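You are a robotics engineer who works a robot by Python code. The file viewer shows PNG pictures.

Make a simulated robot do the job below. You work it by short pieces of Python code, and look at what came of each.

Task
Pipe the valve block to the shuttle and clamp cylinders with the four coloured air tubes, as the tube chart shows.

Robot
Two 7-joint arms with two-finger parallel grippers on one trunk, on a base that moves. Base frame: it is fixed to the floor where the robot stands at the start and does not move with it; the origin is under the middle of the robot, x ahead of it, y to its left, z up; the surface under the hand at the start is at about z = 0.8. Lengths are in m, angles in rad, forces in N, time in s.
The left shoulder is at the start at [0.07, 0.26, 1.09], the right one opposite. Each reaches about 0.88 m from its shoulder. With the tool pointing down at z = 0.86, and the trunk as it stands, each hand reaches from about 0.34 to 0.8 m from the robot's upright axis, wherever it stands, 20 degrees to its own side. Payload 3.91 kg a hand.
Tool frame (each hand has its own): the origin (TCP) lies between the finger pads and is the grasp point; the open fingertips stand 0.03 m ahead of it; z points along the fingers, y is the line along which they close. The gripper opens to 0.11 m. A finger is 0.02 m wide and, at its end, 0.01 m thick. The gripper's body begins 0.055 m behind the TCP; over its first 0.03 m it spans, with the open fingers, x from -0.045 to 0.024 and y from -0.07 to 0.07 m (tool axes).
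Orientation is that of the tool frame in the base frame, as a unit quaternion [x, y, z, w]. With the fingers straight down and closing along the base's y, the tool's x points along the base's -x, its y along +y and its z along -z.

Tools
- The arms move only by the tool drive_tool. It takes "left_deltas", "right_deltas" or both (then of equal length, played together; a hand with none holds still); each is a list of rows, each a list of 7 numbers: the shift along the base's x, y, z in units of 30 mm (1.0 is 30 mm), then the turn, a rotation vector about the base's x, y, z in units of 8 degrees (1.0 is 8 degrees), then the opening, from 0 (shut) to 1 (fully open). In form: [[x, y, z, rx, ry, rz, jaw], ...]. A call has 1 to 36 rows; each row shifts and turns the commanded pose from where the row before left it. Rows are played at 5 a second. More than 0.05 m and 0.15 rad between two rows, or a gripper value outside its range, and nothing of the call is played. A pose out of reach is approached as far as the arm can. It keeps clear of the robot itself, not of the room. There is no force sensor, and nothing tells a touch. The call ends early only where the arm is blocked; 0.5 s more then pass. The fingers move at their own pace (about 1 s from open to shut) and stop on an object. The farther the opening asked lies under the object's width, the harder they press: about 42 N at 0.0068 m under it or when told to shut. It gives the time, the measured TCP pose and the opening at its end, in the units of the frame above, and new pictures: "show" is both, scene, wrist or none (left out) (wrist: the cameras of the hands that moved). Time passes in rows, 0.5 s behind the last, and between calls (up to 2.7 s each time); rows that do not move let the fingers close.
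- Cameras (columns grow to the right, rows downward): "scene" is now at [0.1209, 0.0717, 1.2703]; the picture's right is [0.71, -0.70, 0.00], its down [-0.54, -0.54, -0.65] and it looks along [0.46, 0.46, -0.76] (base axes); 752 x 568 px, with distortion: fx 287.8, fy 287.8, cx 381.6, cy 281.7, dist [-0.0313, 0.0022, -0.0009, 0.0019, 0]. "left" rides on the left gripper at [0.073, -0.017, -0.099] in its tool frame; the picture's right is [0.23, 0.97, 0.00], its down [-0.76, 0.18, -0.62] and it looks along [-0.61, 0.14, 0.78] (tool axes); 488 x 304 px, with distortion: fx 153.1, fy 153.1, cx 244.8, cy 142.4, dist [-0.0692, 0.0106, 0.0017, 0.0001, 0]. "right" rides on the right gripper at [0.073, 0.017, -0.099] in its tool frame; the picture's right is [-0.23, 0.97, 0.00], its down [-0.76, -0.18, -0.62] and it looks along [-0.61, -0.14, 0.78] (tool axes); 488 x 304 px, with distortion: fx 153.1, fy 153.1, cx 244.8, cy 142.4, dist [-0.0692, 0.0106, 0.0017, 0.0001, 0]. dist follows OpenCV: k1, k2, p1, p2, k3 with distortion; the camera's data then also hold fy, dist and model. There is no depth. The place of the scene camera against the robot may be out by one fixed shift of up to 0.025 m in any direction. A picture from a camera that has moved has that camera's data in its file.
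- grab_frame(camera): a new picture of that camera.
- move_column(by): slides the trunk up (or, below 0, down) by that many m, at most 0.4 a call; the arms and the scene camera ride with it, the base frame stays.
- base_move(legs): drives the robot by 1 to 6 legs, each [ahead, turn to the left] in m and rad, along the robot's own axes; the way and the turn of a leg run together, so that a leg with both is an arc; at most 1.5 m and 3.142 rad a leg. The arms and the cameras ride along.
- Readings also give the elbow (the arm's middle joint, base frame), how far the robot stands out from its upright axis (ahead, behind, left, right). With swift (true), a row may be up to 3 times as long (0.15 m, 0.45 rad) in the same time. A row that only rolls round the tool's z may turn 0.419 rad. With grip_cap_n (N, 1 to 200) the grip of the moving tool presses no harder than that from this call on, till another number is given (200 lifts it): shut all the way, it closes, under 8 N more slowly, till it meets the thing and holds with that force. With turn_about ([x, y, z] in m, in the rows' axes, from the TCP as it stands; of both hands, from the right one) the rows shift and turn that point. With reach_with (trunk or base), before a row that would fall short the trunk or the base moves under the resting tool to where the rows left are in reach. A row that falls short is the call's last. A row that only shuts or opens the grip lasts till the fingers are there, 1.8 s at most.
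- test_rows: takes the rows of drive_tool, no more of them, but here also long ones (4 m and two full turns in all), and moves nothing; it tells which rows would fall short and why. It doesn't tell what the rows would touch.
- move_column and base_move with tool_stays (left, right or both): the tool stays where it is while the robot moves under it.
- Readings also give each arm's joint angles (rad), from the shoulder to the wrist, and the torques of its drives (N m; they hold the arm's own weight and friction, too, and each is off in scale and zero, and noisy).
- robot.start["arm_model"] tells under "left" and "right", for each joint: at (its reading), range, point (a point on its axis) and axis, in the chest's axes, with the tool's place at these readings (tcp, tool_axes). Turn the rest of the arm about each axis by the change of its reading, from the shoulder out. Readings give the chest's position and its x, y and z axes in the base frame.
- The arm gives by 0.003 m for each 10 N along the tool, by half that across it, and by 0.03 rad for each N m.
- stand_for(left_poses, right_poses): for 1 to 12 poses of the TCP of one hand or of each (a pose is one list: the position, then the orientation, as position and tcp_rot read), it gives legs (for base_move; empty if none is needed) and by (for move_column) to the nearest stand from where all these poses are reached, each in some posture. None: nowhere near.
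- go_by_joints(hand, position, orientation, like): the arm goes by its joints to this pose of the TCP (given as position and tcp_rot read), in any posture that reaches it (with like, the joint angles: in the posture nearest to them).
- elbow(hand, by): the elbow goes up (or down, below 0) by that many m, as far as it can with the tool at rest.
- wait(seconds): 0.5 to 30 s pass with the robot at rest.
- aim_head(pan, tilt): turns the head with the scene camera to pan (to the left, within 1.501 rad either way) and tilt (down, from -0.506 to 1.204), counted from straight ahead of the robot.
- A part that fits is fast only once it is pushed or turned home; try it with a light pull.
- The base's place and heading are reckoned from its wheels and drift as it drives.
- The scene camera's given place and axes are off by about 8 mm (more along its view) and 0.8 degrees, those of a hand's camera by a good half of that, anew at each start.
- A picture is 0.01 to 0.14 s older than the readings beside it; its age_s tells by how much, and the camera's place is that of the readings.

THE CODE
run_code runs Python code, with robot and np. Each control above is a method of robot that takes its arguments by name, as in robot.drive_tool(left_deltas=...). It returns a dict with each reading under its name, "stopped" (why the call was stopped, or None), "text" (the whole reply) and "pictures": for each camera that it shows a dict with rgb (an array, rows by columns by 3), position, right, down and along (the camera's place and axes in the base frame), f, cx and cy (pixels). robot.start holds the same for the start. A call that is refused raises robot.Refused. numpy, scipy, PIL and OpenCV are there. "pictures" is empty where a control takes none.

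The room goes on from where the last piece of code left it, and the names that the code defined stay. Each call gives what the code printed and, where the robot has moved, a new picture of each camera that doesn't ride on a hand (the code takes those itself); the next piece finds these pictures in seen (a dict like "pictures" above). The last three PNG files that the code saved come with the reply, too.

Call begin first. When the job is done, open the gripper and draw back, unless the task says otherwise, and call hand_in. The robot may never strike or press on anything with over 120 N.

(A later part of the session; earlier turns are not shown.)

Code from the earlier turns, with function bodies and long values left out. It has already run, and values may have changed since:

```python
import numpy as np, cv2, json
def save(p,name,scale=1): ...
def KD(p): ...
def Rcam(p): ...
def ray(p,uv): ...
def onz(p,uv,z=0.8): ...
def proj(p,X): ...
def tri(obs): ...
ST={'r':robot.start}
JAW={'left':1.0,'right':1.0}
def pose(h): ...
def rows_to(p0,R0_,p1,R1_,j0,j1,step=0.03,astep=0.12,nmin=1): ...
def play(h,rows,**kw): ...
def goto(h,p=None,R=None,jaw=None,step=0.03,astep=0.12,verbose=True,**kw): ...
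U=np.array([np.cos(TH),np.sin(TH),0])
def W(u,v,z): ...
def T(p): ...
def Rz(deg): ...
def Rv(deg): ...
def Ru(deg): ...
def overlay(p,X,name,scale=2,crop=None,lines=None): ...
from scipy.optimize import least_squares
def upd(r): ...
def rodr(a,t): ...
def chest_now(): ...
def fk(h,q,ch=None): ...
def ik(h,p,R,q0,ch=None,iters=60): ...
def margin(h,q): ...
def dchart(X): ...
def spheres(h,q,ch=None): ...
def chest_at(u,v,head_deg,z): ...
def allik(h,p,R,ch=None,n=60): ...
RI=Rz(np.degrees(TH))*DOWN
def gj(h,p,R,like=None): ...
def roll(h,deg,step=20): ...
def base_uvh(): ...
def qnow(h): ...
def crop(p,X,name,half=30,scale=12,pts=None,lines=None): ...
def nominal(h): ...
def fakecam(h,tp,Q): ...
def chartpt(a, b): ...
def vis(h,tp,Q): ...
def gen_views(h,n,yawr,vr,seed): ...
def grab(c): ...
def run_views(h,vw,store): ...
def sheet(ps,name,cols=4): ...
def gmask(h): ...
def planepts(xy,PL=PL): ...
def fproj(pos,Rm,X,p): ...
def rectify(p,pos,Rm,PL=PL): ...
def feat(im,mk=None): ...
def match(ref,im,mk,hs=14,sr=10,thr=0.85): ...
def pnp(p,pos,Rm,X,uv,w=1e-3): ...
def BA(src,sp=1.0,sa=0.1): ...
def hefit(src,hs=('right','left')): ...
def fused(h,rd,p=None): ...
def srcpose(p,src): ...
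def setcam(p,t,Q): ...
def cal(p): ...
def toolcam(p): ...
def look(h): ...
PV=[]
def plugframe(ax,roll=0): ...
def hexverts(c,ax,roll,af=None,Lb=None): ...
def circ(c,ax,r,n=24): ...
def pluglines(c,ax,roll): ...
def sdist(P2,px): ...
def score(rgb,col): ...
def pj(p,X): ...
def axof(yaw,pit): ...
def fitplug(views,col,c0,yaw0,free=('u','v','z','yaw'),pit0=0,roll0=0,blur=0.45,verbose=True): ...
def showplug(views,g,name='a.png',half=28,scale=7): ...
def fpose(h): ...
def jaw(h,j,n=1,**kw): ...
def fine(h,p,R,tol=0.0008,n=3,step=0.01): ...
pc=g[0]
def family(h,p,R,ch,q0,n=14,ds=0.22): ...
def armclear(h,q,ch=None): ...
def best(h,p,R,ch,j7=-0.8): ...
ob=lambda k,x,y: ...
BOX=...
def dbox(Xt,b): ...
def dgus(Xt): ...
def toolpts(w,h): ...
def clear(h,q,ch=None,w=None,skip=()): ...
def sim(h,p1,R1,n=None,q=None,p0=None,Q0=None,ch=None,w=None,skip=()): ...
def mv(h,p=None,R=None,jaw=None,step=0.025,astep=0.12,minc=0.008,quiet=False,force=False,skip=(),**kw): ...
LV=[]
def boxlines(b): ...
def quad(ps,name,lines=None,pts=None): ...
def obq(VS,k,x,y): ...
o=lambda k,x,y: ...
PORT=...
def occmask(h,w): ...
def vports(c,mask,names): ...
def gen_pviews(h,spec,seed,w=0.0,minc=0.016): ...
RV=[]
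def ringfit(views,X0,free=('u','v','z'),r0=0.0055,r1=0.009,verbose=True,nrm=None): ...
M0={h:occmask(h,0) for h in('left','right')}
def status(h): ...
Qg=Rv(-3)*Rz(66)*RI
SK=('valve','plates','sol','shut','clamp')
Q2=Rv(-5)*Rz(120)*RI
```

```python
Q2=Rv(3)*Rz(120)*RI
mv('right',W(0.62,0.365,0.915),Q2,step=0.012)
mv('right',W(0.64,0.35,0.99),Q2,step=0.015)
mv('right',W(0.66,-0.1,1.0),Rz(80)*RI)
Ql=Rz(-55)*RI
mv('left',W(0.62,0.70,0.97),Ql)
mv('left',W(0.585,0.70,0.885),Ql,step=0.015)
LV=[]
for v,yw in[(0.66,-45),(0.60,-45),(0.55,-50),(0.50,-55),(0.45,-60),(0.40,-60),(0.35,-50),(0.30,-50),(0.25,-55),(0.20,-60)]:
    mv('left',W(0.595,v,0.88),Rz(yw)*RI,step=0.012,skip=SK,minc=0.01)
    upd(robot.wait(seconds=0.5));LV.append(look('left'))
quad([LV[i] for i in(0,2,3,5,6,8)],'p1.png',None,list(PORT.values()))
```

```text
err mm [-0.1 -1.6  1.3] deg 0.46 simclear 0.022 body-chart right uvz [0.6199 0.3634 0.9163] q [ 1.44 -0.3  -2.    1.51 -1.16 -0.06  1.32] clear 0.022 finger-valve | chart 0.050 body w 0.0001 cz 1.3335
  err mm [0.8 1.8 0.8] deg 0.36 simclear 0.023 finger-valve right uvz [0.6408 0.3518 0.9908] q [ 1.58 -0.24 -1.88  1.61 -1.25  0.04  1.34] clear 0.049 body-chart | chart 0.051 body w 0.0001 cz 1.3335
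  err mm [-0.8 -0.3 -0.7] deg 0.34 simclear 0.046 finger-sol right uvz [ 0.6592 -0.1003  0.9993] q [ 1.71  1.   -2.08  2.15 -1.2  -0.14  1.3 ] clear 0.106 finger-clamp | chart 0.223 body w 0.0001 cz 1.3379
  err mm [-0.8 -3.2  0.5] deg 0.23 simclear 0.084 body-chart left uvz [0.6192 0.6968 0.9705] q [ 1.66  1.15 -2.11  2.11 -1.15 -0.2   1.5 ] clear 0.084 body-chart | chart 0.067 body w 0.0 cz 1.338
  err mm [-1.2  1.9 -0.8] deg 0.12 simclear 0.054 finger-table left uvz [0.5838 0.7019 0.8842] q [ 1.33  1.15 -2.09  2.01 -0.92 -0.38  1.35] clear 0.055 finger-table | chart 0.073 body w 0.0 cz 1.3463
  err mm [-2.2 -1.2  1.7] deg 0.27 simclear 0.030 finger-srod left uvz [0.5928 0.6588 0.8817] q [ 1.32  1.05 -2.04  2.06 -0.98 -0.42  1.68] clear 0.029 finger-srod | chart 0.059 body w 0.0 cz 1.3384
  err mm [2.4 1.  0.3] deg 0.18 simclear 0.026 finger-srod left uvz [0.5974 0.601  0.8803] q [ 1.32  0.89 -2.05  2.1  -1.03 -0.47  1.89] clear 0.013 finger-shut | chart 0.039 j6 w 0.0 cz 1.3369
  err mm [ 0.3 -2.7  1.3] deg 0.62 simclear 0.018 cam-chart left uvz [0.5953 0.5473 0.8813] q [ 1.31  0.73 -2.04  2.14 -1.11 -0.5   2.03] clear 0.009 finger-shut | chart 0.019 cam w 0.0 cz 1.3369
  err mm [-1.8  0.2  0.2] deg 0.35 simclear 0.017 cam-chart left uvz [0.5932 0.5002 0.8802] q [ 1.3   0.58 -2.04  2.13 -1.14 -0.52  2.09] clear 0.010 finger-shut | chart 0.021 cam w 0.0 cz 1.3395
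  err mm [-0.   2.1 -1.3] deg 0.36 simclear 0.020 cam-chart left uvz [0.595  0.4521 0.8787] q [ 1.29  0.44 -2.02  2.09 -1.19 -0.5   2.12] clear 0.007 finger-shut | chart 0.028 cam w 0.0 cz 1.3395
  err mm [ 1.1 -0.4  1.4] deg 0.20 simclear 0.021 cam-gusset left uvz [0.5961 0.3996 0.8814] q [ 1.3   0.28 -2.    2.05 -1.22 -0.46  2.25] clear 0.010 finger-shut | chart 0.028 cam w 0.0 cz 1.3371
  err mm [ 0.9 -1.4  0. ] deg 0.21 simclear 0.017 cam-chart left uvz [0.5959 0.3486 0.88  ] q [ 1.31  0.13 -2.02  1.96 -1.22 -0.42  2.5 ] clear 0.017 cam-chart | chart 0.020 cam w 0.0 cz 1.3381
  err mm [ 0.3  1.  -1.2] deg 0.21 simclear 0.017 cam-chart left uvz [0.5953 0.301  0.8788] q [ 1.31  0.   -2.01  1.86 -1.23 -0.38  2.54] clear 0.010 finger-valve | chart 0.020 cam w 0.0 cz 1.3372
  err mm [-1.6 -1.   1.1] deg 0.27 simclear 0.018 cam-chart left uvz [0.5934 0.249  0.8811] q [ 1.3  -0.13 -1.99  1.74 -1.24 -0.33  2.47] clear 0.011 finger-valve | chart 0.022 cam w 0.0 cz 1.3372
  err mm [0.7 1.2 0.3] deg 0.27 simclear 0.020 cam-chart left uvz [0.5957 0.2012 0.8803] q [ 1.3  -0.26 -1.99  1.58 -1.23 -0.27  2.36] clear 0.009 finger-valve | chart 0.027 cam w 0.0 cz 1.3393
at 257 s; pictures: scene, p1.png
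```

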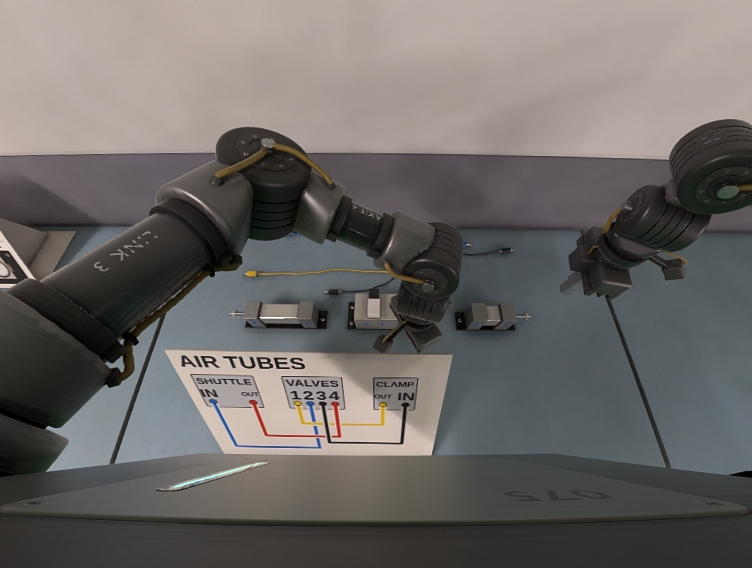

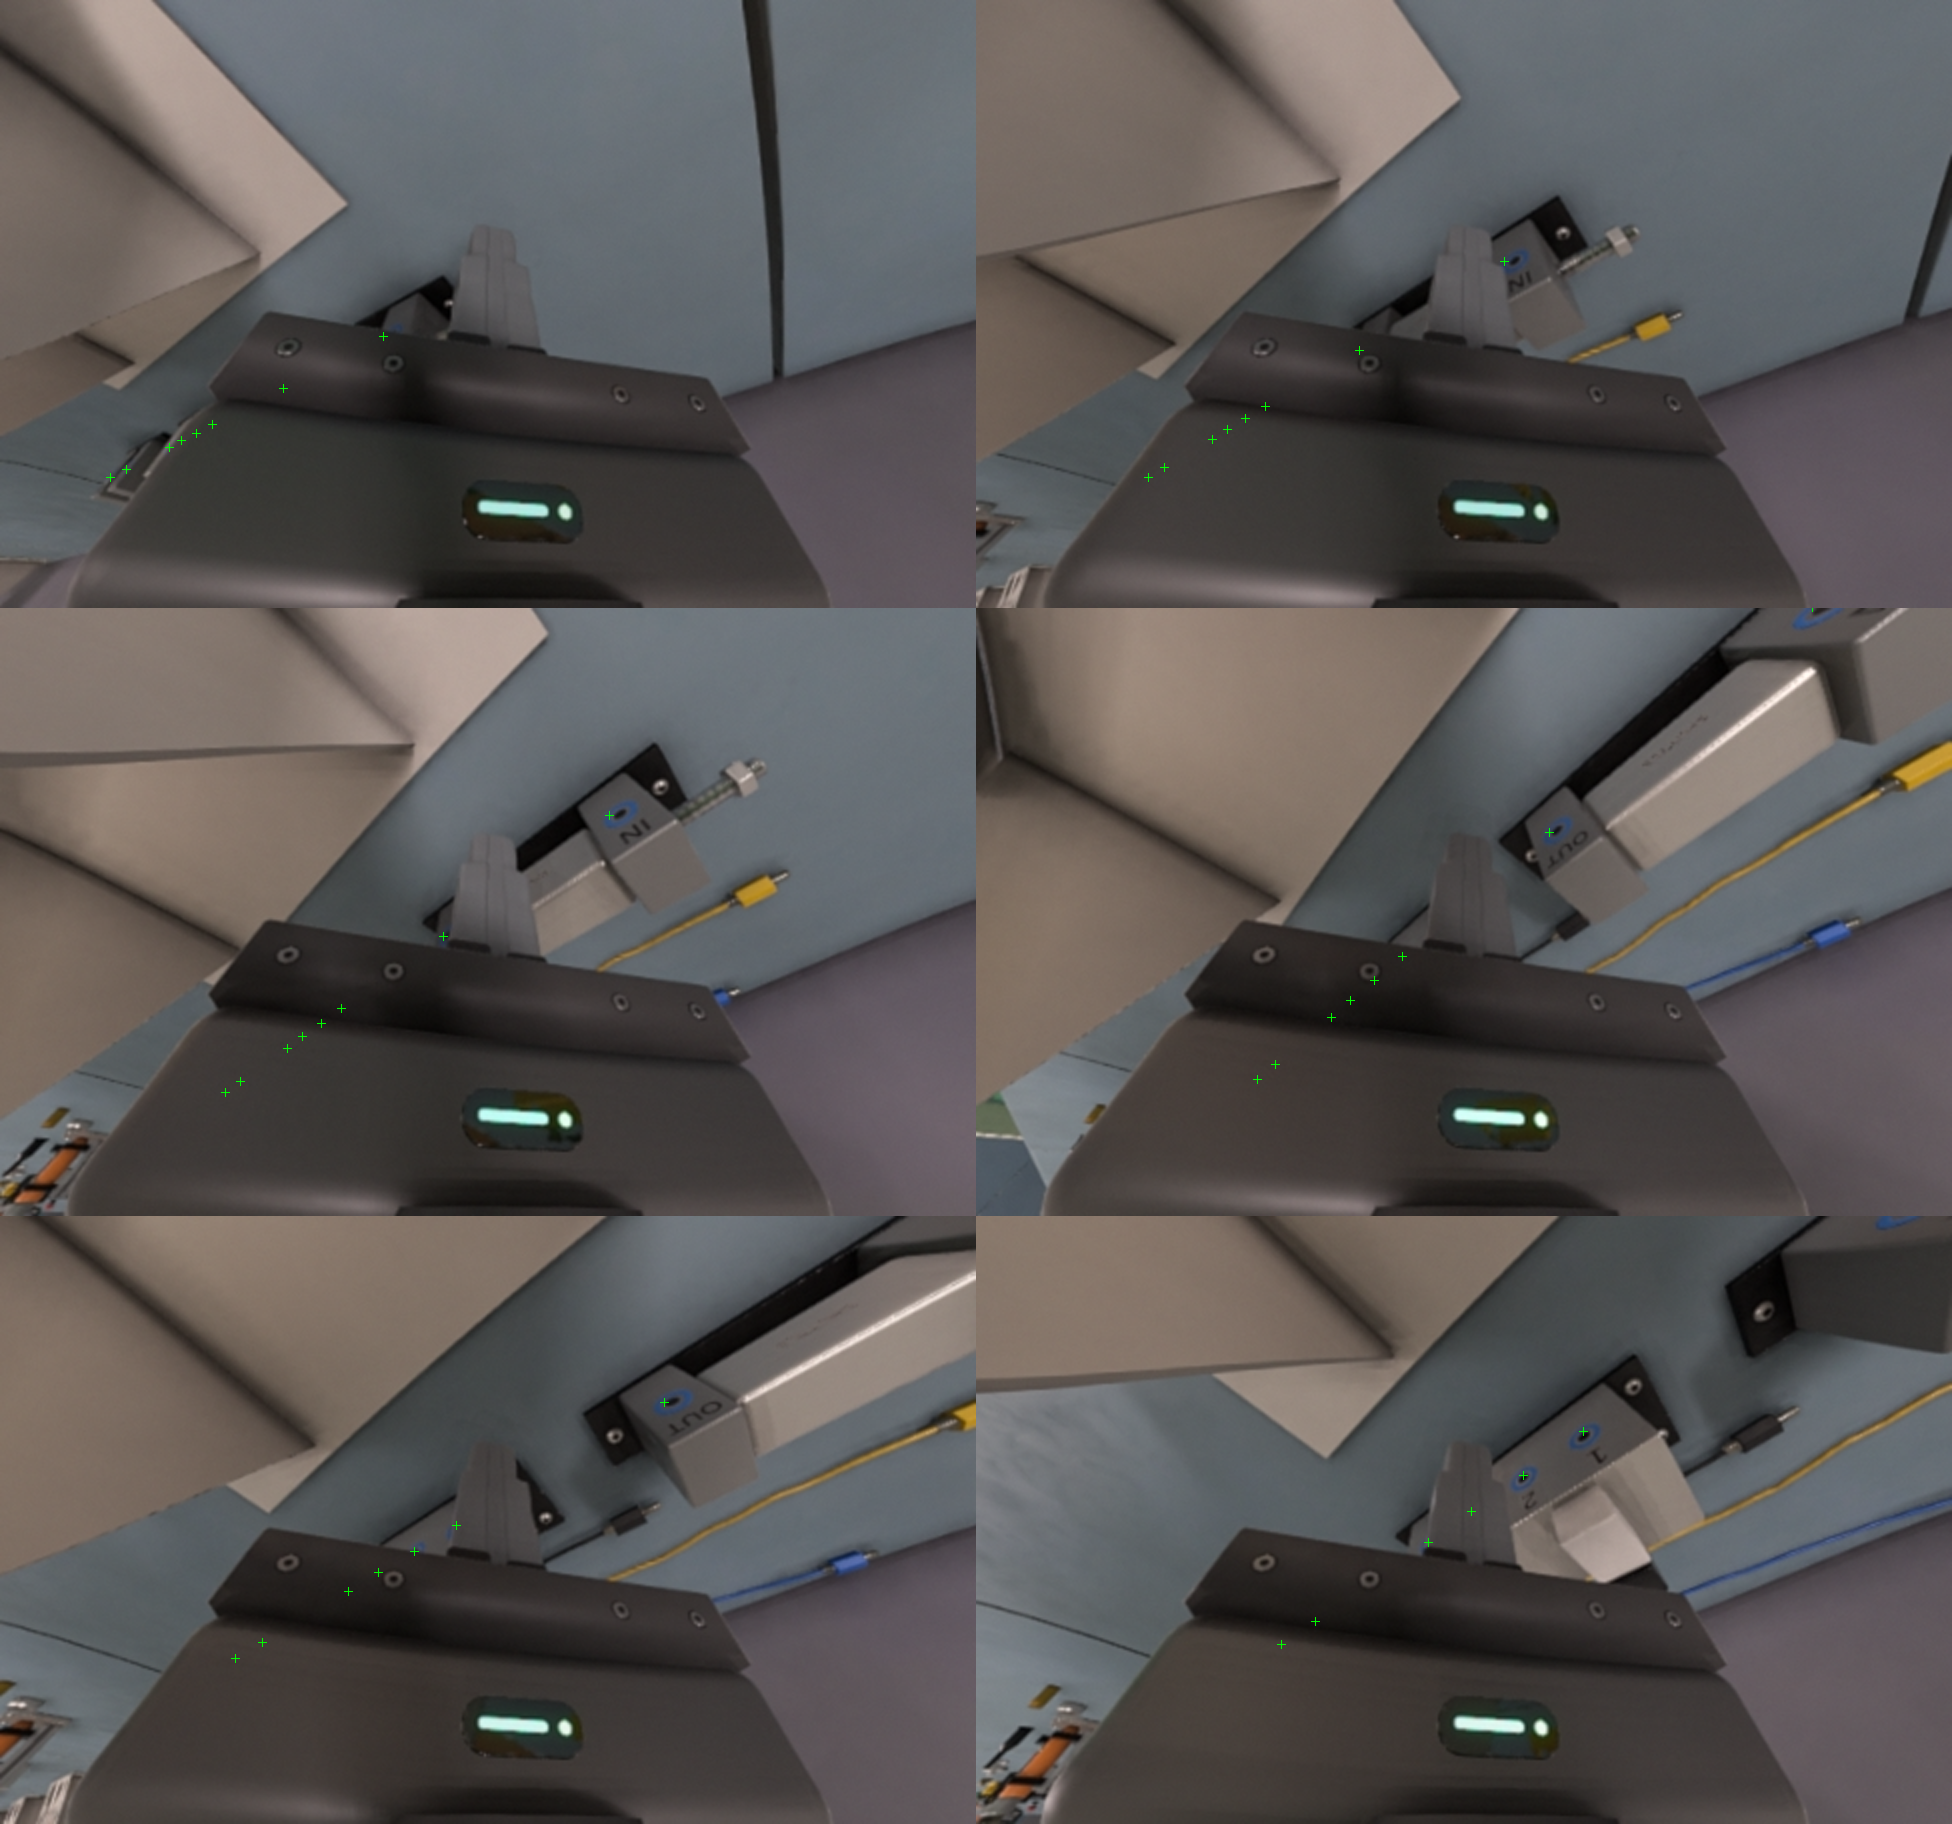

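```python
for v,yw in[(0.27,-70),(0.365,-70)]:
    mv('left',W(0.595,v,0.88),Rz(yw)*RI,step=0.015,skip=SK,minc=0.01,quiet=True)
    upd(robot.wait(seconds=0.5));LV.append(look('left'))
mv('left',W(0.62,0.365,0.905),Rv(3)*Rz(-85)*RI,step=0.012)
mv('left',W(0.645,0.375,0.99),Rv(3)*Rz(-90)*RI,step=0.015)
mv('left',W(0.70,0.62,1.0),Rz(-90)*RI)
PORT.update(SO=W(.6255,.4345,.8425),SI=W(.625,.5585,.8425))
def ringvis(c,mask,n,cosmin=0.25,rmax=0.42):
    d=PORT[n]-c['position'];r=np.linalg.norm(d)
    if d@U/r<cosmin or r>rmax or d@c['along']<0.5*r: return False
    uv=pj(c,circ(PORT[n],U,0.012,8)).round().astype(int)
    if uv.min()<2 or uv[:,0].max()>485 or uv[:,1].max()>301 or mask[uv[:,1],uv[:,0]].any():return False
    return not(dchart(c['position']+d*np.linspace(0,1,60)[:,None]).min()<0.012 or dgus(T(c['position']+d*np.linspace(0,1,60)[:,None])).min()<0.003)
def ringpx(p,X):
    P2=pj(p,circ(X,U,0.014));x0,y0=np.floor(P2.min(0)-2).astype(int);x1,y1=np.ceil(P2.max(0)+2).astype(int)
    xs,ys=np.meshgrid(np.arange(max(x0,0),min(x1+1,488)),np.arange(max(y0,0),min(y1+1,304)));px=np.c_[xs.ravel(),ys.ravel()]
    px=px[sdist(P2,px)<1.0];s=score(p['rgb'],'blue')[px[:,1],px[:,0]]
    O=pj(p,circ(X,U,.0087,20)[:-1]);I=pj(p,circ(X,U,.0052,20)[:-1]);d=np.zeros(2)
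    for bl in(1.2,0.55):
        def f(x):
            sg=lambda P:1/(1+np.exp(np.clip(sdist(P+x,px)/bl,-30,30)))
            A=np.c_[sg(O)-sg(I),np.ones(len(px))];return (A@np.linalg.lstsq(A,s,rcond=None)[0]-s)/s.std()
        r=least_squares(f,d+0.01);d=r.x
    return pj(p,X)+d,np.sqrt(np.mean(r.fun**2))
POBS=[]
for p in RV+LV:
    ob={}
    for n in PORT:
        if ringvis(p,M0[p['cam']],n):
            uv,rms=ringpx(p,PORT[n])
            if rms<0.5: ob[n]=uv
    if ob: POBS.append((p,ob))
def portBA(POBS,freez=False):
    names=list(PORT)
    def pts(x):
        v=dict(CI=x[3],CO=x[4],V4=x[5],V3=x[5]+x[6],V2=x[5]+2*x[6],V1=x[5]+3*x[6],SO=x[7],SI=x[8])
        du=dict(C=x[9],V=0,S=x[10]);dz=dict(C=x[11],V=0,S=x[12])
        return {n:W(x[0]+x[1]*(v[n]-244)/1000+du[n[0]],v[n],x[2]+dz[n[0]])*1e-3 for n in names}
    def f(x):
        P=pts(x);vs=x[13:].reshape(-1,6);r=[]
        for (p,ob),d in zip(POBS,vs):
            pos=p['position']+d[:3]*1e-3;Rm=cv2.Rodrigues(np.radians(d[3:]))[0]@Rcam(p)
            r.append(((fproj(pos,Rm,np.array([P[n] for n in ob]),p)-np.array(list(ob.values())))/0.2).ravel())
        return np.r_[np.concatenate(r),(vs/[.5,.5,.5,.06,.06,.06]).ravel(),x[9:13]/(10 if freez else 0.01)]
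    s=least_squares(f,np.r_[626,0,843,-26,41.6,187,38,434.5,558.5,np.zeros(4+6*len(POBS))],loss='soft_l1',f_scale=2)
    print(np.round(s.x[:13],2),'cost',round(s.cost,1),'nobs',sum(len(o) for _,o in POBS));print(np.round(np.sqrt(np.diag(np.linalg.pinv(s.jac.T@s.jac)))[:13],2))
    return pts(s.x),s.x
portBA(POBS,True);NP,xp=portBA(POBS)
for p,ob in POBS: print(p['cam'],{n:np.round(pj(p,NP[n])-uv,1).tolist() for n,uv in ob.items()})
```

```text
err mm [-0.7  0.3  0.3] deg 0.32 simclear 0.025 finger-valve left uvz [0.6193 0.3653 0.9053] q [ 1.44  0.16 -2.06  1.96 -1.13 -0.26  1.83] clear 0.026 finger-valve | chart 0.050 body w 0.0 cz 1.3363
  err mm [-1.8  0.1  0.2] deg 0.39 simclear 0.027 finger-valve left uvz [0.6432 0.3751 0.9902] q [ 1.6   0.22 -1.98  2.06 -1.19 -0.11  1.78] clear 0.065 body-chart | chart 0.050 body w 0.0 cz 1.3452
  err mm [ 0.8 -1.1  0.1] deg 0.44 simclear 0.067 body-chart left uvz [0.7008 0.6189 1.0001] q [ 1.73  0.85 -2.09  1.98 -1.17 -0.06  1.08] clear 0.099 finger-shut | chart 0.106 body w 0.0 cz 1.3354
[626.69  -7.43 842.61 -25.91  41.97 186.48  37.88 435.32 559.69  -0.13  -0.53   0.02   1.01] cost 17.0 nobs 41
[0.24 1.51 0.3  0.29 0.29 0.22 0.09 0.34 0.46 0.47 0.75 0.35 1.01]
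[626.64  -7.12 842.68 -25.87  42.   186.49  37.86 435.48 559.88  -0.    -0.    -0.     0.  ] cost 17.5 nobs 41
[0.21 0.75 0.27 0.28 0.23 0.22 0.08 0.3  0.43 0.01 0.01 0.01 0.01]
right {'CI': [-0.3, -0.5], 'CO': [-0.5, -0.6], 'V4': [-0.5, -0.5], 'V3': [-0.7, -0.6]}
right {'CO': [0.4, -0.5], 'V4': [0.5, -0.4], 'V3': [0.4, -0.4], 'V2': [0.3, -0.4], 'V1': [0.2, -0.3]}
right {'CI': [0.2, -0.2], 'CO': [0.2, -0.3]}
right {'CO': [0.1, 0.5]}
right {'CI': [-0.3, 0.4], 'CO': [-0.0, 0.4], 'V4': [0.4, 0.5], 'V3': [0.3, 0.4], 'V2': [0.4, 0.3]}
right {'V4': [-0.4, 0.3]}
right {'V4': [-0.5, -0.0], 'V3': [-0.5, 0.0]}
right {'V4': [-0.8, -0.2], 'V3': [-0.6, -0.2]}
right {'V4': [-1.4, -0.6], 'V3': [-1.1, -0.5], 'V2': [-1.0, -0.4]}
right {'V3': [-1.0, 0.3], 'V2': [-0.8, 0.4], 'V1': [-0.7, 0.3]}
right {'V2': [-0.9, -0.7], 'V1': [-0.6, -0.5]}
left {'SI': [0.6, 0.0]}
left {'SI': [0.1, 1.2]}
left {'SO': [0.2, -0.4]}
left {'SO': [0.0, -0.4]}
left {'SO': [-0.6, -0.2]}
left {'V1': [-0.1, -0.7]}
left {'V3': [0.4, -0.8], 'V2': [0.5, -1.0], 'V1': [0.5, -1.1]}
left {'V1': [0.2, -1.0]}
left {'SO': [-0.4, 0.2]}
at 267 s; pictures: scene
```

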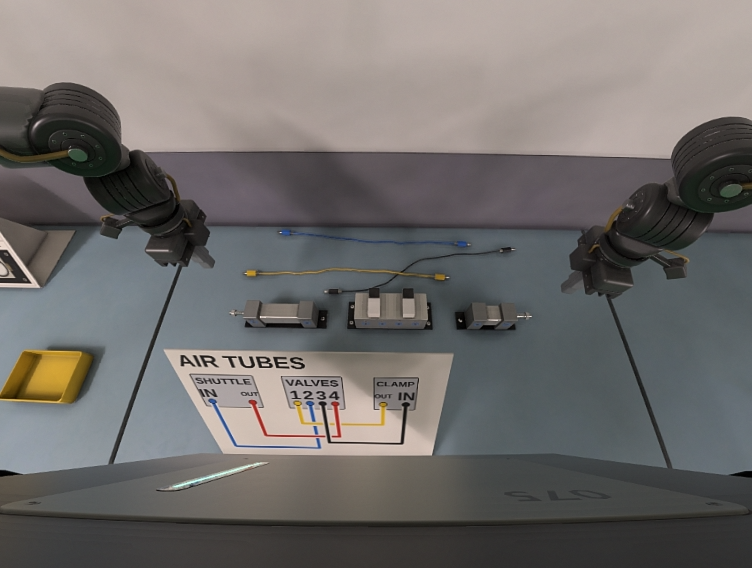

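```python
PORT.update(NP)
PYAW=np.degrees(7.12e-3);PN=Rz(PYAW).apply(U)
q4=RV[-4:]
for n,ob_ in dict(FR=[obq(q4,0,255,217),obq(q4,1,1112,125)],FL=[obq(q4,0,318,260),obq(q4,1,1193,184),obq(q4,2,48,675)],BL=[obq(q4,0,279,301),obq(q4,1,1152,244),obq(q4,2,45,765)],
   blockFR=[obq(q4,0,220,115),obq(q4,1,1066,7)],blockFL=[obq(q4,2,400,876),obq(q4,3,1312,818)],sol2=[obq(q4,2,247,821),obq(q4,3,1113,727)],sol2b=[obq(q4,2,303,865),obq(q4,3,1193,787)]).items():
    X,e=tri(ob_);print(n,T(X),np.abs(e).max())
def mv2(pl,Rl,pr,Rr,jl=None,jr=None,step=0.02,astep=0.1,minc=0.008,skip=(),quiet=False,**kw):
    tg={'left':(pl,Rl,jl),'right':(pr,Rr,jr)};n=1;D={}
    for h,(p,R,j) in tg.items():
        p0,Q0=pose(h);p=p0 if p is None else p;R=Q0 if R is None else R;j=JAW[h] if j is None else j
        ok,w,mm,q=sim(h,p,R,w=max(j*0.11,ST['r'][h+'_width']),skip=skip)
        if w[0]<minc or not ok: raise Exception('%s sim ok %s clearance %s q %s'%(h,ok,w,np.round(q,2)))
        D[h]=(p0,Q0,p,R,j,w);n=max(n,len(rows_to(p0,Q0,p,R,j,j,step,astep)))
    rows={h:rows_to(d[0],d[1],d[2],d[3],d[4],d[4],step,astep,n) for h,d in D.items()}
    for i in range(0,n,36):
        r=upd(robot.drive_tool(left_deltas=[[float(x) for x in w] for w in rows['left'][i:i+36]],right_deltas=[[float(x) for x in w] for w in rows['right'][i:i+36]],**kw))
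        for h in D:JAW[h]=D[h][4]
        if r.get('short') or r.get('stopped'):break
    if not quiet or r.get('short') or r.get('stopped'):
        for h,d in D.items():
            print('  err',np.round(T(pose(h)[0]-d[2])*1000,1),'sim %.3f %s'%d[5],end=' ');status(h)
    if r.get('short') or r.get('stopped'): raise Exception('move short/stopped')
yl0=onz(LV[3],(756/2,(891-608)/2),0.808);yr0=onz(q4[0],(130/2,182/2),0.808);print(T(yl0),T(yr0))
mv2(yl0+W(0,0,0.15),Rz(-90)*RI,yr0+W(0,-0.04,0.16),Rz(90)*RI,0.4,0.4)
YL=[];YR=[]
for du,dv,z,dy in[(0.015,0.03,0.90,-15),(0.0,-0.03,0.875,0),(-0.008,0.0,0.875,20),(0,0,0.86,0)]:
    mv2(W(du,dv,0)+np.r_[yl0[:2],z],Rz(-90-dy)*RI,W(du,-dv,0)+np.r_[yr0[:2],z],Rz(90+dy)*RI,quiet=True)
    upd(robot.wait(seconds=0.5));YL.append(look('left'));YR.append(look('right'))
pl_,gl=fitplug(YL,'yellow',yl0,90,free=('u','v','z','yaw','af','Lb'));showplug(YL,gl,'p1.png')
pr_,gr=fitplug(YR,'yellow',yr0,-90,free=('u','v','z','yaw','af','Lb'));showplug(YR,gr,'p2.png')
```

```text
FR [0.6339 0.1942 0.8924] 0.2
FL [0.6316 0.2184 0.8933] 2.3
BL [0.6658 0.2192 0.8938] 3.0
blockFR [0.6278 0.1636 0.8718] 0.2
blockFL [0.6262 0.3248 0.8702] 0.7
sol2 [0.6286 0.2715 0.896 ] 0.5
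sol2b [0.6338 0.2925 0.8909] 0.3
[0.7746 0.6125 0.808 ] [0.7702 0.1124 0.808 ]
  err [1.3 0.4 0.8] sim 0.081 finger-shut left uvz [0.7759 0.6129 0.9588] q [ 1.66  0.69 -2.13  1.64 -1.07  0.03  0.92] clear 0.088 j5-wall | chart 0.178 body w 0.0441 cz 1.3253
  err [ 0.6 -3.3 -1. ] sim 0.080 finger-clamp right uvz [0.7707 0.0691 0.967 ] q [ 1.61  0.44 -2.01  1.71 -1.15 -0.02  1.28] clear 0.083 j5-wall | chart 0.187 body w 0.0439 cz 1.3253
{'u': 771.8, 'v': 608.6, 'z': 805.1, 'yaw': 92.9, 'pit': 0.0, 'roll': 0.0, 'af': 11.3, 'Lb': 22.0} rms 0.47
{'u': 769.5, 'v': 112.0, 'z': 810.2, 'yaw': -95.1, 'pit': 0.0, 'roll': 0.0, 'af': 11.8, 'Lb': 21.4} rms 0.41
at 277 s; pictures: scene, p1.png, p2.png
```

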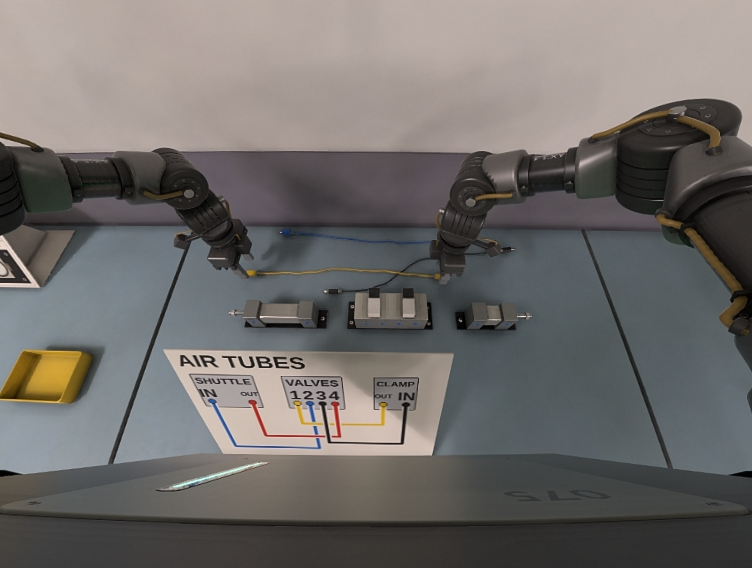

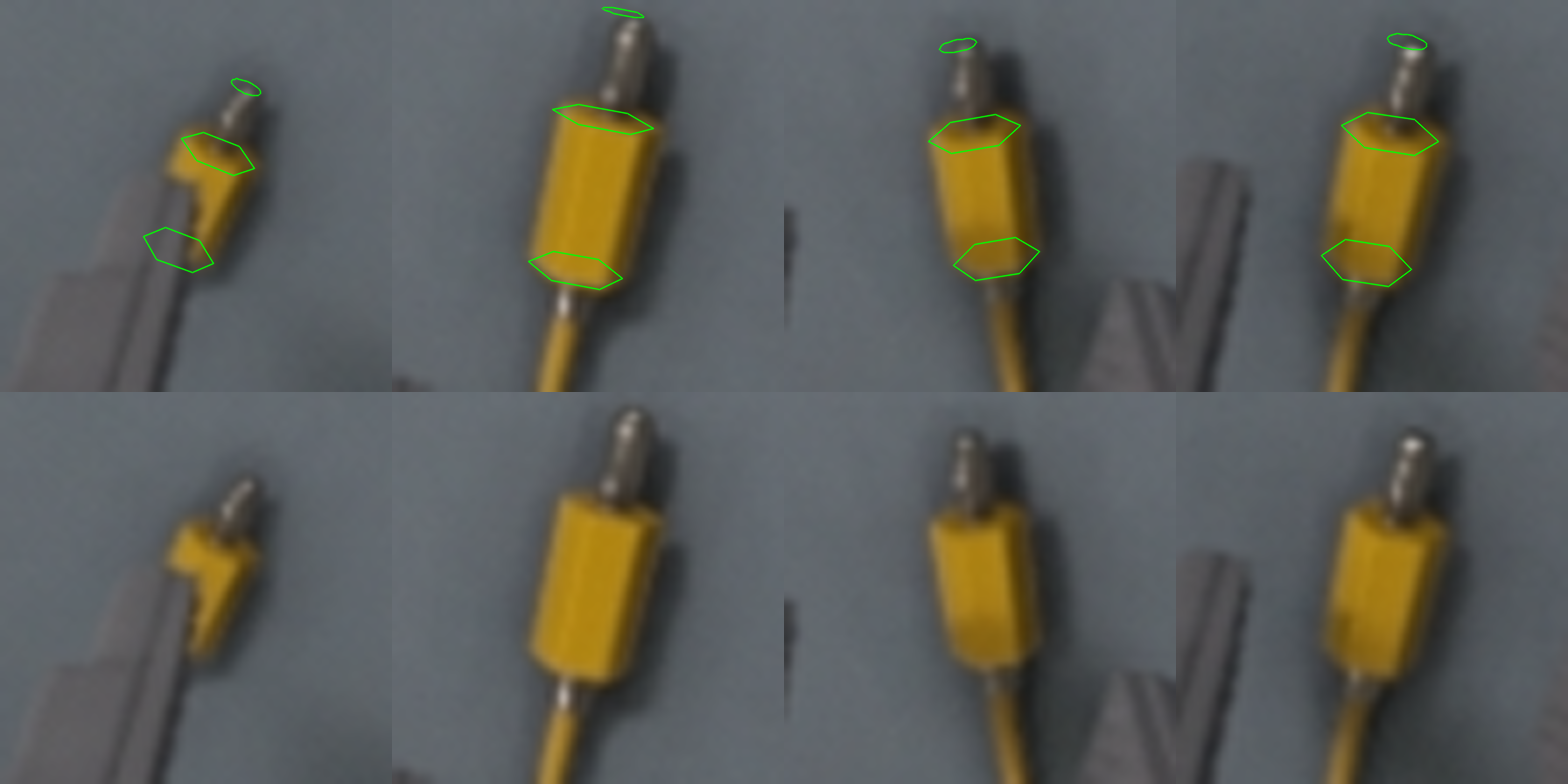

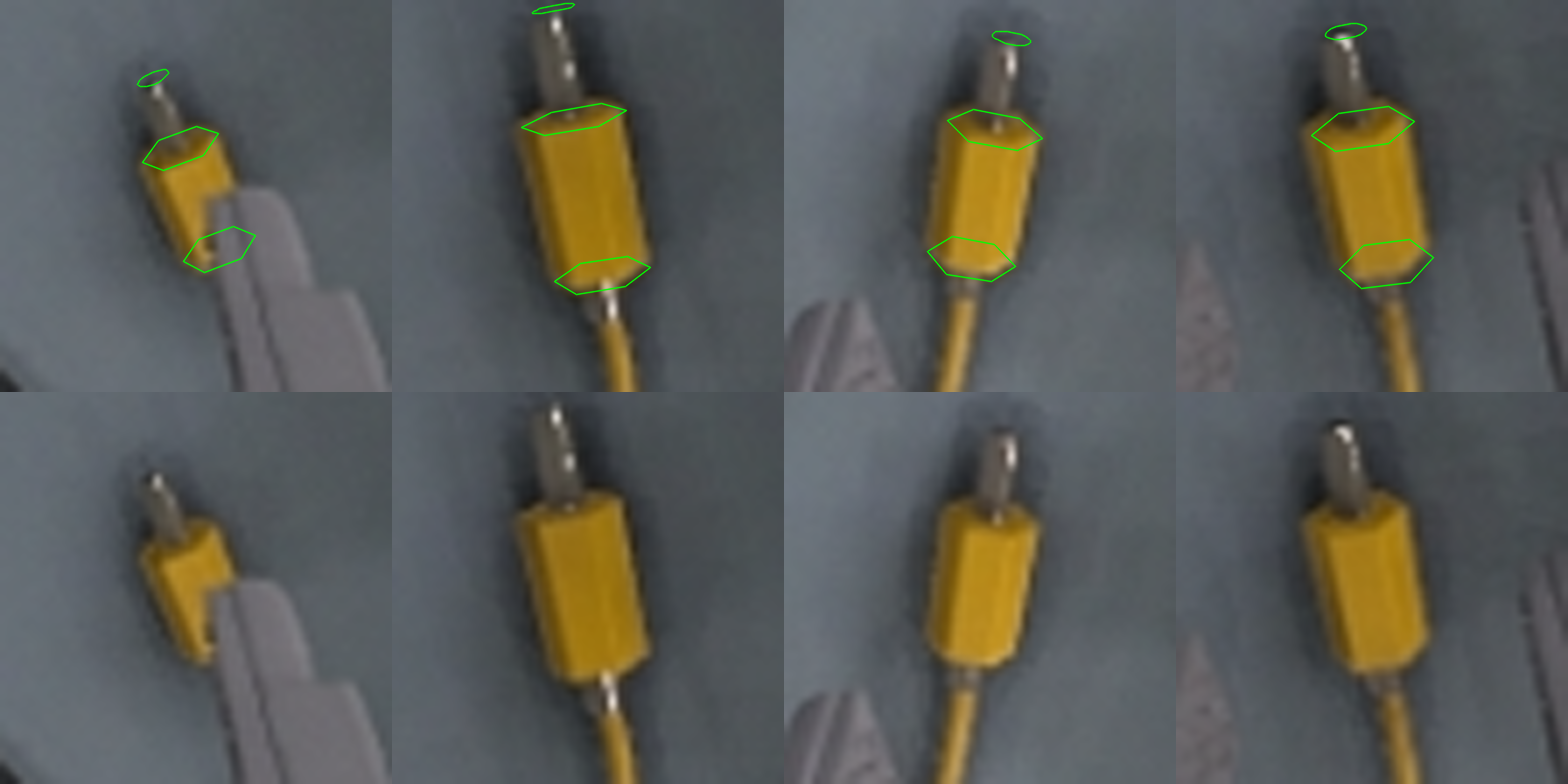

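```python
BOX.update(valve=(.624,.70,.16,.328,.8,.874),sol=(.628,.705,.19,.298,.8,.898),shut=(.623,.672,.415,.58,.8,.873))
YL=YL[1:];YR=YR[1:]
for du,dv,z,dy in[(0.06,-0.04,0.87,-10),(-0.02,-0.05,0.88,-55),(0.0,0.035,0.865,0),(0.04,-0.02,0.87,50),(-0.03,-0.05,0.87,0)]:
    mv2(W(du,dv,0)+np.r_[yl0[:2],z],Rz(-90-dy)*RI,W(du,-dv,0)+np.r_[yr0[:2],z],Rz(90+dy)*RI,0.5,0.5,quiet=True)
    upd(robot.wait(seconds=0.5));YL.append(look('left'));YR.append(look('right'))
def unocc(p,g):
    m=occmask(p['cam'],p['rd'][p['cam']+'_width']);uv=pj(p,hexverts(*g[:3])).round().astype(int)
    return uv.min()>3 and uv[:,0].max()<484 and not m[uv[:,1],uv[:,0]].any()
YLu=[p for p in YL if unocc(p,gl)];YRu=[p for p in YR if unocc(p,gr)];print(len(YLu),len(YRu))
pl_,gl=fitplug(YLu,'yellow',yl0,90,free=('u','v','z','yaw','af','Lb'));showplug(YLu,gl,'p1.png',24,5)
pr_,gr=fitplug(YRu,'yellow',yr0,-90,free=('u','v','z','yaw','af','Lb'));showplug(YRu,gr,'p2.png',24,5)
```

```text
Traceback (most recent call last):
  File "code53", line 5, in <module>
    mv2(W(du,dv,0)+np.r_[yl0[:2],z],Rz(-90-dy)*RI,W(du,-dv,0)+np.r_[yr0[:2],z],Rz(90+dy)*RI,0.5,0.5,quiet=True)
    ~~~^^^^^^^^^^^^^^^^^^^^^^^^^^^^^^^^^^^^^^^^^^^^^^^^^^^^^^^^^^^^^^^^^^^^^^^^^^^^^^^^^^^^^^^^^^^^^^^^^^^^^^^^
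  File "code52", line 13, in mv2
    if w[0]<minc or not ok: raise Exception('%s sim ok %s clearance %s q %s'%(h,ok,w,np.round(q,2)))
                            ^^^^^^^^^^^^^^^^^^^^^^^^^^^^^^^^^^^^^^^^^^^^^^^^^^^^^^^^^^^^^^^^^^^^^^^^
Exception: right sim ok True clearance (np.float64(-0.004342670853530239), 'finger-valve') q [ 1.37  0.21 -1.99  1.53 -1.1  -0.18  1.33]
at 288 s; pictures: scene
```

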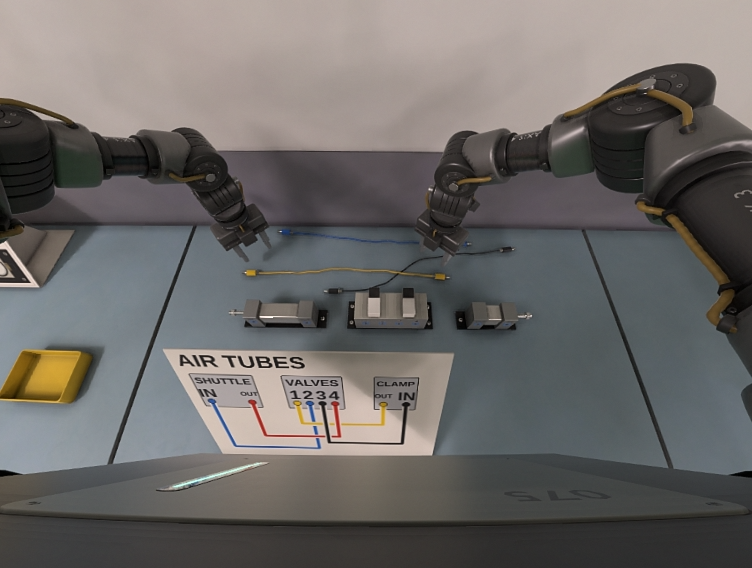

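```python
def unocc(p,g):
    m=occmask(p['cam'],p['rd'][p['cam']+'_width']);uv=pj(p,hexverts(*g[:3])).round().astype(int)
    return uv.min()>3 and uv[:,0].max()<484 and not m[uv[:,1],uv[:,0]].any()
YLu=[p for p in YL if unocc(p,gl)];YRu=[p for p in YR if unocc(p,gr)];print(len(YLu),len(YRu))
pl_,gl=fitplug(YLu,'yellow',yl0,90,free=('u','v','z','yaw','af','Lb'));showplug(YLu,gl,'p1.png',24,5)
pr_,gr=fitplug(YRu,'yellow',yr0,-90,free=('u','v','z','yaw','af','Lb'));showplug(YRu,gr,'p2.png',24,5)
```

```text
6 6
{'u': 771.7, 'v': 610.2, 'z': 809.8, 'yaw': 91.4, 'pit': 0.0, 'roll': 0.0, 'af': 10.8, 'Lb': 22.0} rms 0.37
{'u': 769.5, 'v': 112.5, 'z': 809.3, 'yaw': -94.0, 'pit': 0.0, 'roll': 0.0, 'af': 11.9, 'Lb': 22.3} rms 0.31
at 288 s; pictures: p1.png, p2.png
```

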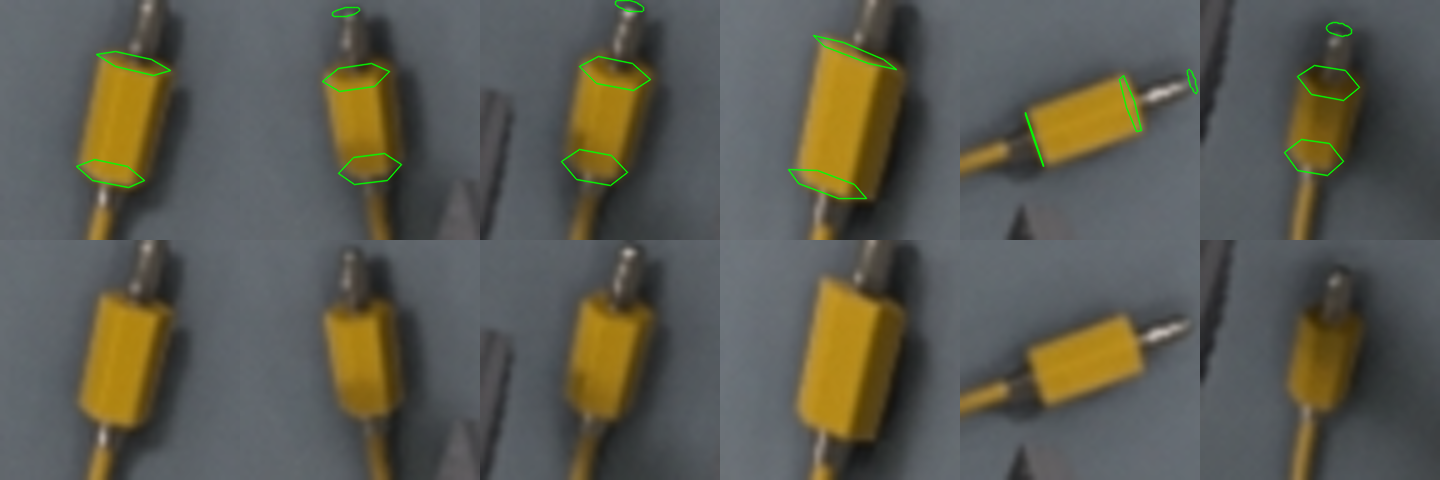

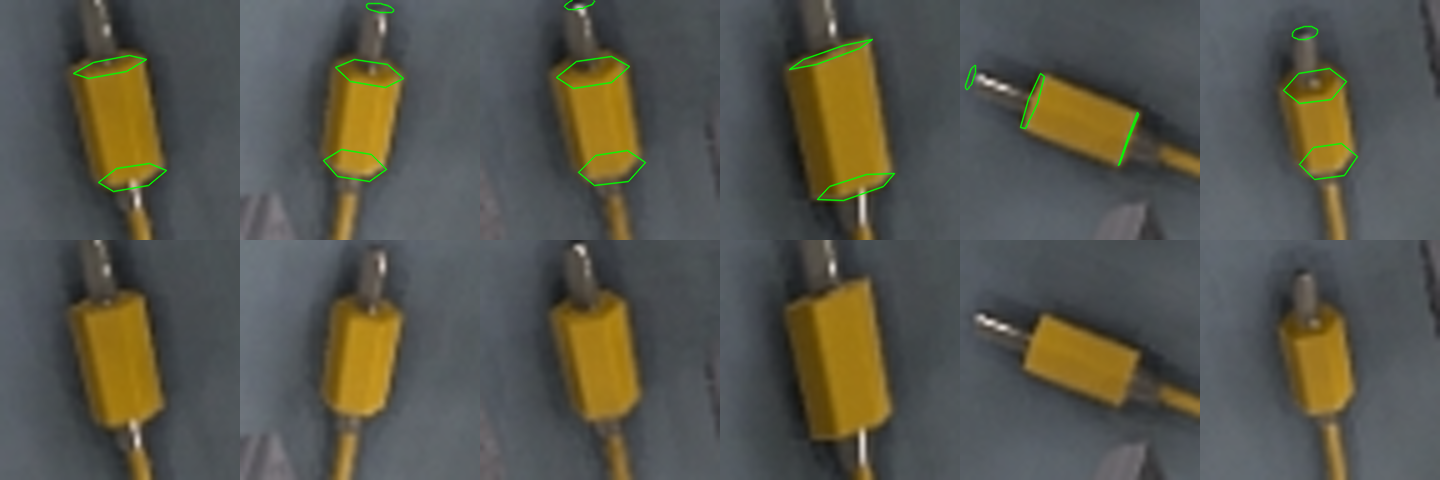

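```python
def score(rgb,col):
    a=np.asarray(rgb,float);r,g,b=a[...,0],a[...,1],a[...,2]
    if col=='blue_raw': return b-r
    s=(r+g+b)/3+15
    if col=='red': return (r-(g+b)/2)/s
    if col=='yellow': return ((r+g)/2-b)/s
    if col=='blue': return b-r
    if col=='bluep': return (b-r)/s
    if col=='black': return -(r+g+b)/3
for vs,col,c0,y0 in[(YLu,'yellow',yl0,90),(YRu,'yellow',yr0,-90),(PV,'red',pc,-90)]:
    for r0 in(0,30): par,g=fitplug(vs,col,c0,y0,free=('u','v','z','yaw','af','Lb'),roll0=r0)
pl_,gl=fitplug(YLu,'yellow',yl0,90,free=('u','v','z','yaw','af','Lb','roll'),roll0=30);showplug(YLu,gl,'p1.png',26,6)
pr_,gr=fitplug(YRu,'yellow',yr0,-90,free=('u','v','z','yaw','af','Lb','roll'),roll0=30);showplug(YRu,gr,'p2.png',26,6)
```

```text
{'u': 772.5, 'v': 609.9, 'z': 808.0, 'yaw': 91.0, 'pit': 0.0, 'roll': 0.0, 'af': 12.5, 'Lb': 23.1} rms 0.31
{'u': 772.5, 'v': 609.9, 'z': 807.7, 'yaw': 90.3, 'pit': 0.0, 'roll': 30.0, 'af': 13.1, 'Lb': 22.7} rms 0.35
{'u': 769.9, 'v': 112.5, 'z': 808.2, 'yaw': -94.1, 'pit': 0.0, 'roll': 0.0, 'af': 13.2, 'Lb': 23.0} rms 0.29
{'u': 769.9, 'v': 112.5, 'z': 807.9, 'yaw': -93.6, 'pit': 0.0, 'roll': 30.0, 'af': 13.8, 'Lb': 22.7} rms 0.31
{'u': 307.5, 'v': 160.6, 'z': 807.7, 'yaw': -90.4, 'pit': 0.0, 'roll': 0.0, 'af': 13.0, 'Lb': 22.4} rms 0.27
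{'u': 307.3, 'v': 160.5, 'z': 808.0, 'yaw': -89.6, 'pit': 0.0, 'roll': 30.0, 'af': 13.4, 'Lb': 22.1} rms 0.28
{'u': 772.5, 'v': 609.9, 'z': 808.0, 'yaw': 90.9, 'pit': 0.0, 'roll': 54.9, 'af': 12.5, 'Lb': 23.0} rms 0.31
{'u': 769.9, 'v': 112.5, 'z': 808.0, 'yaw': -93.5, 'pit': 0.0, 'roll': 22.8, 'af': 13.6, 'Lb': 22.7} rms 0.30
at 288 s; pictures: p1.png, p2.png
```

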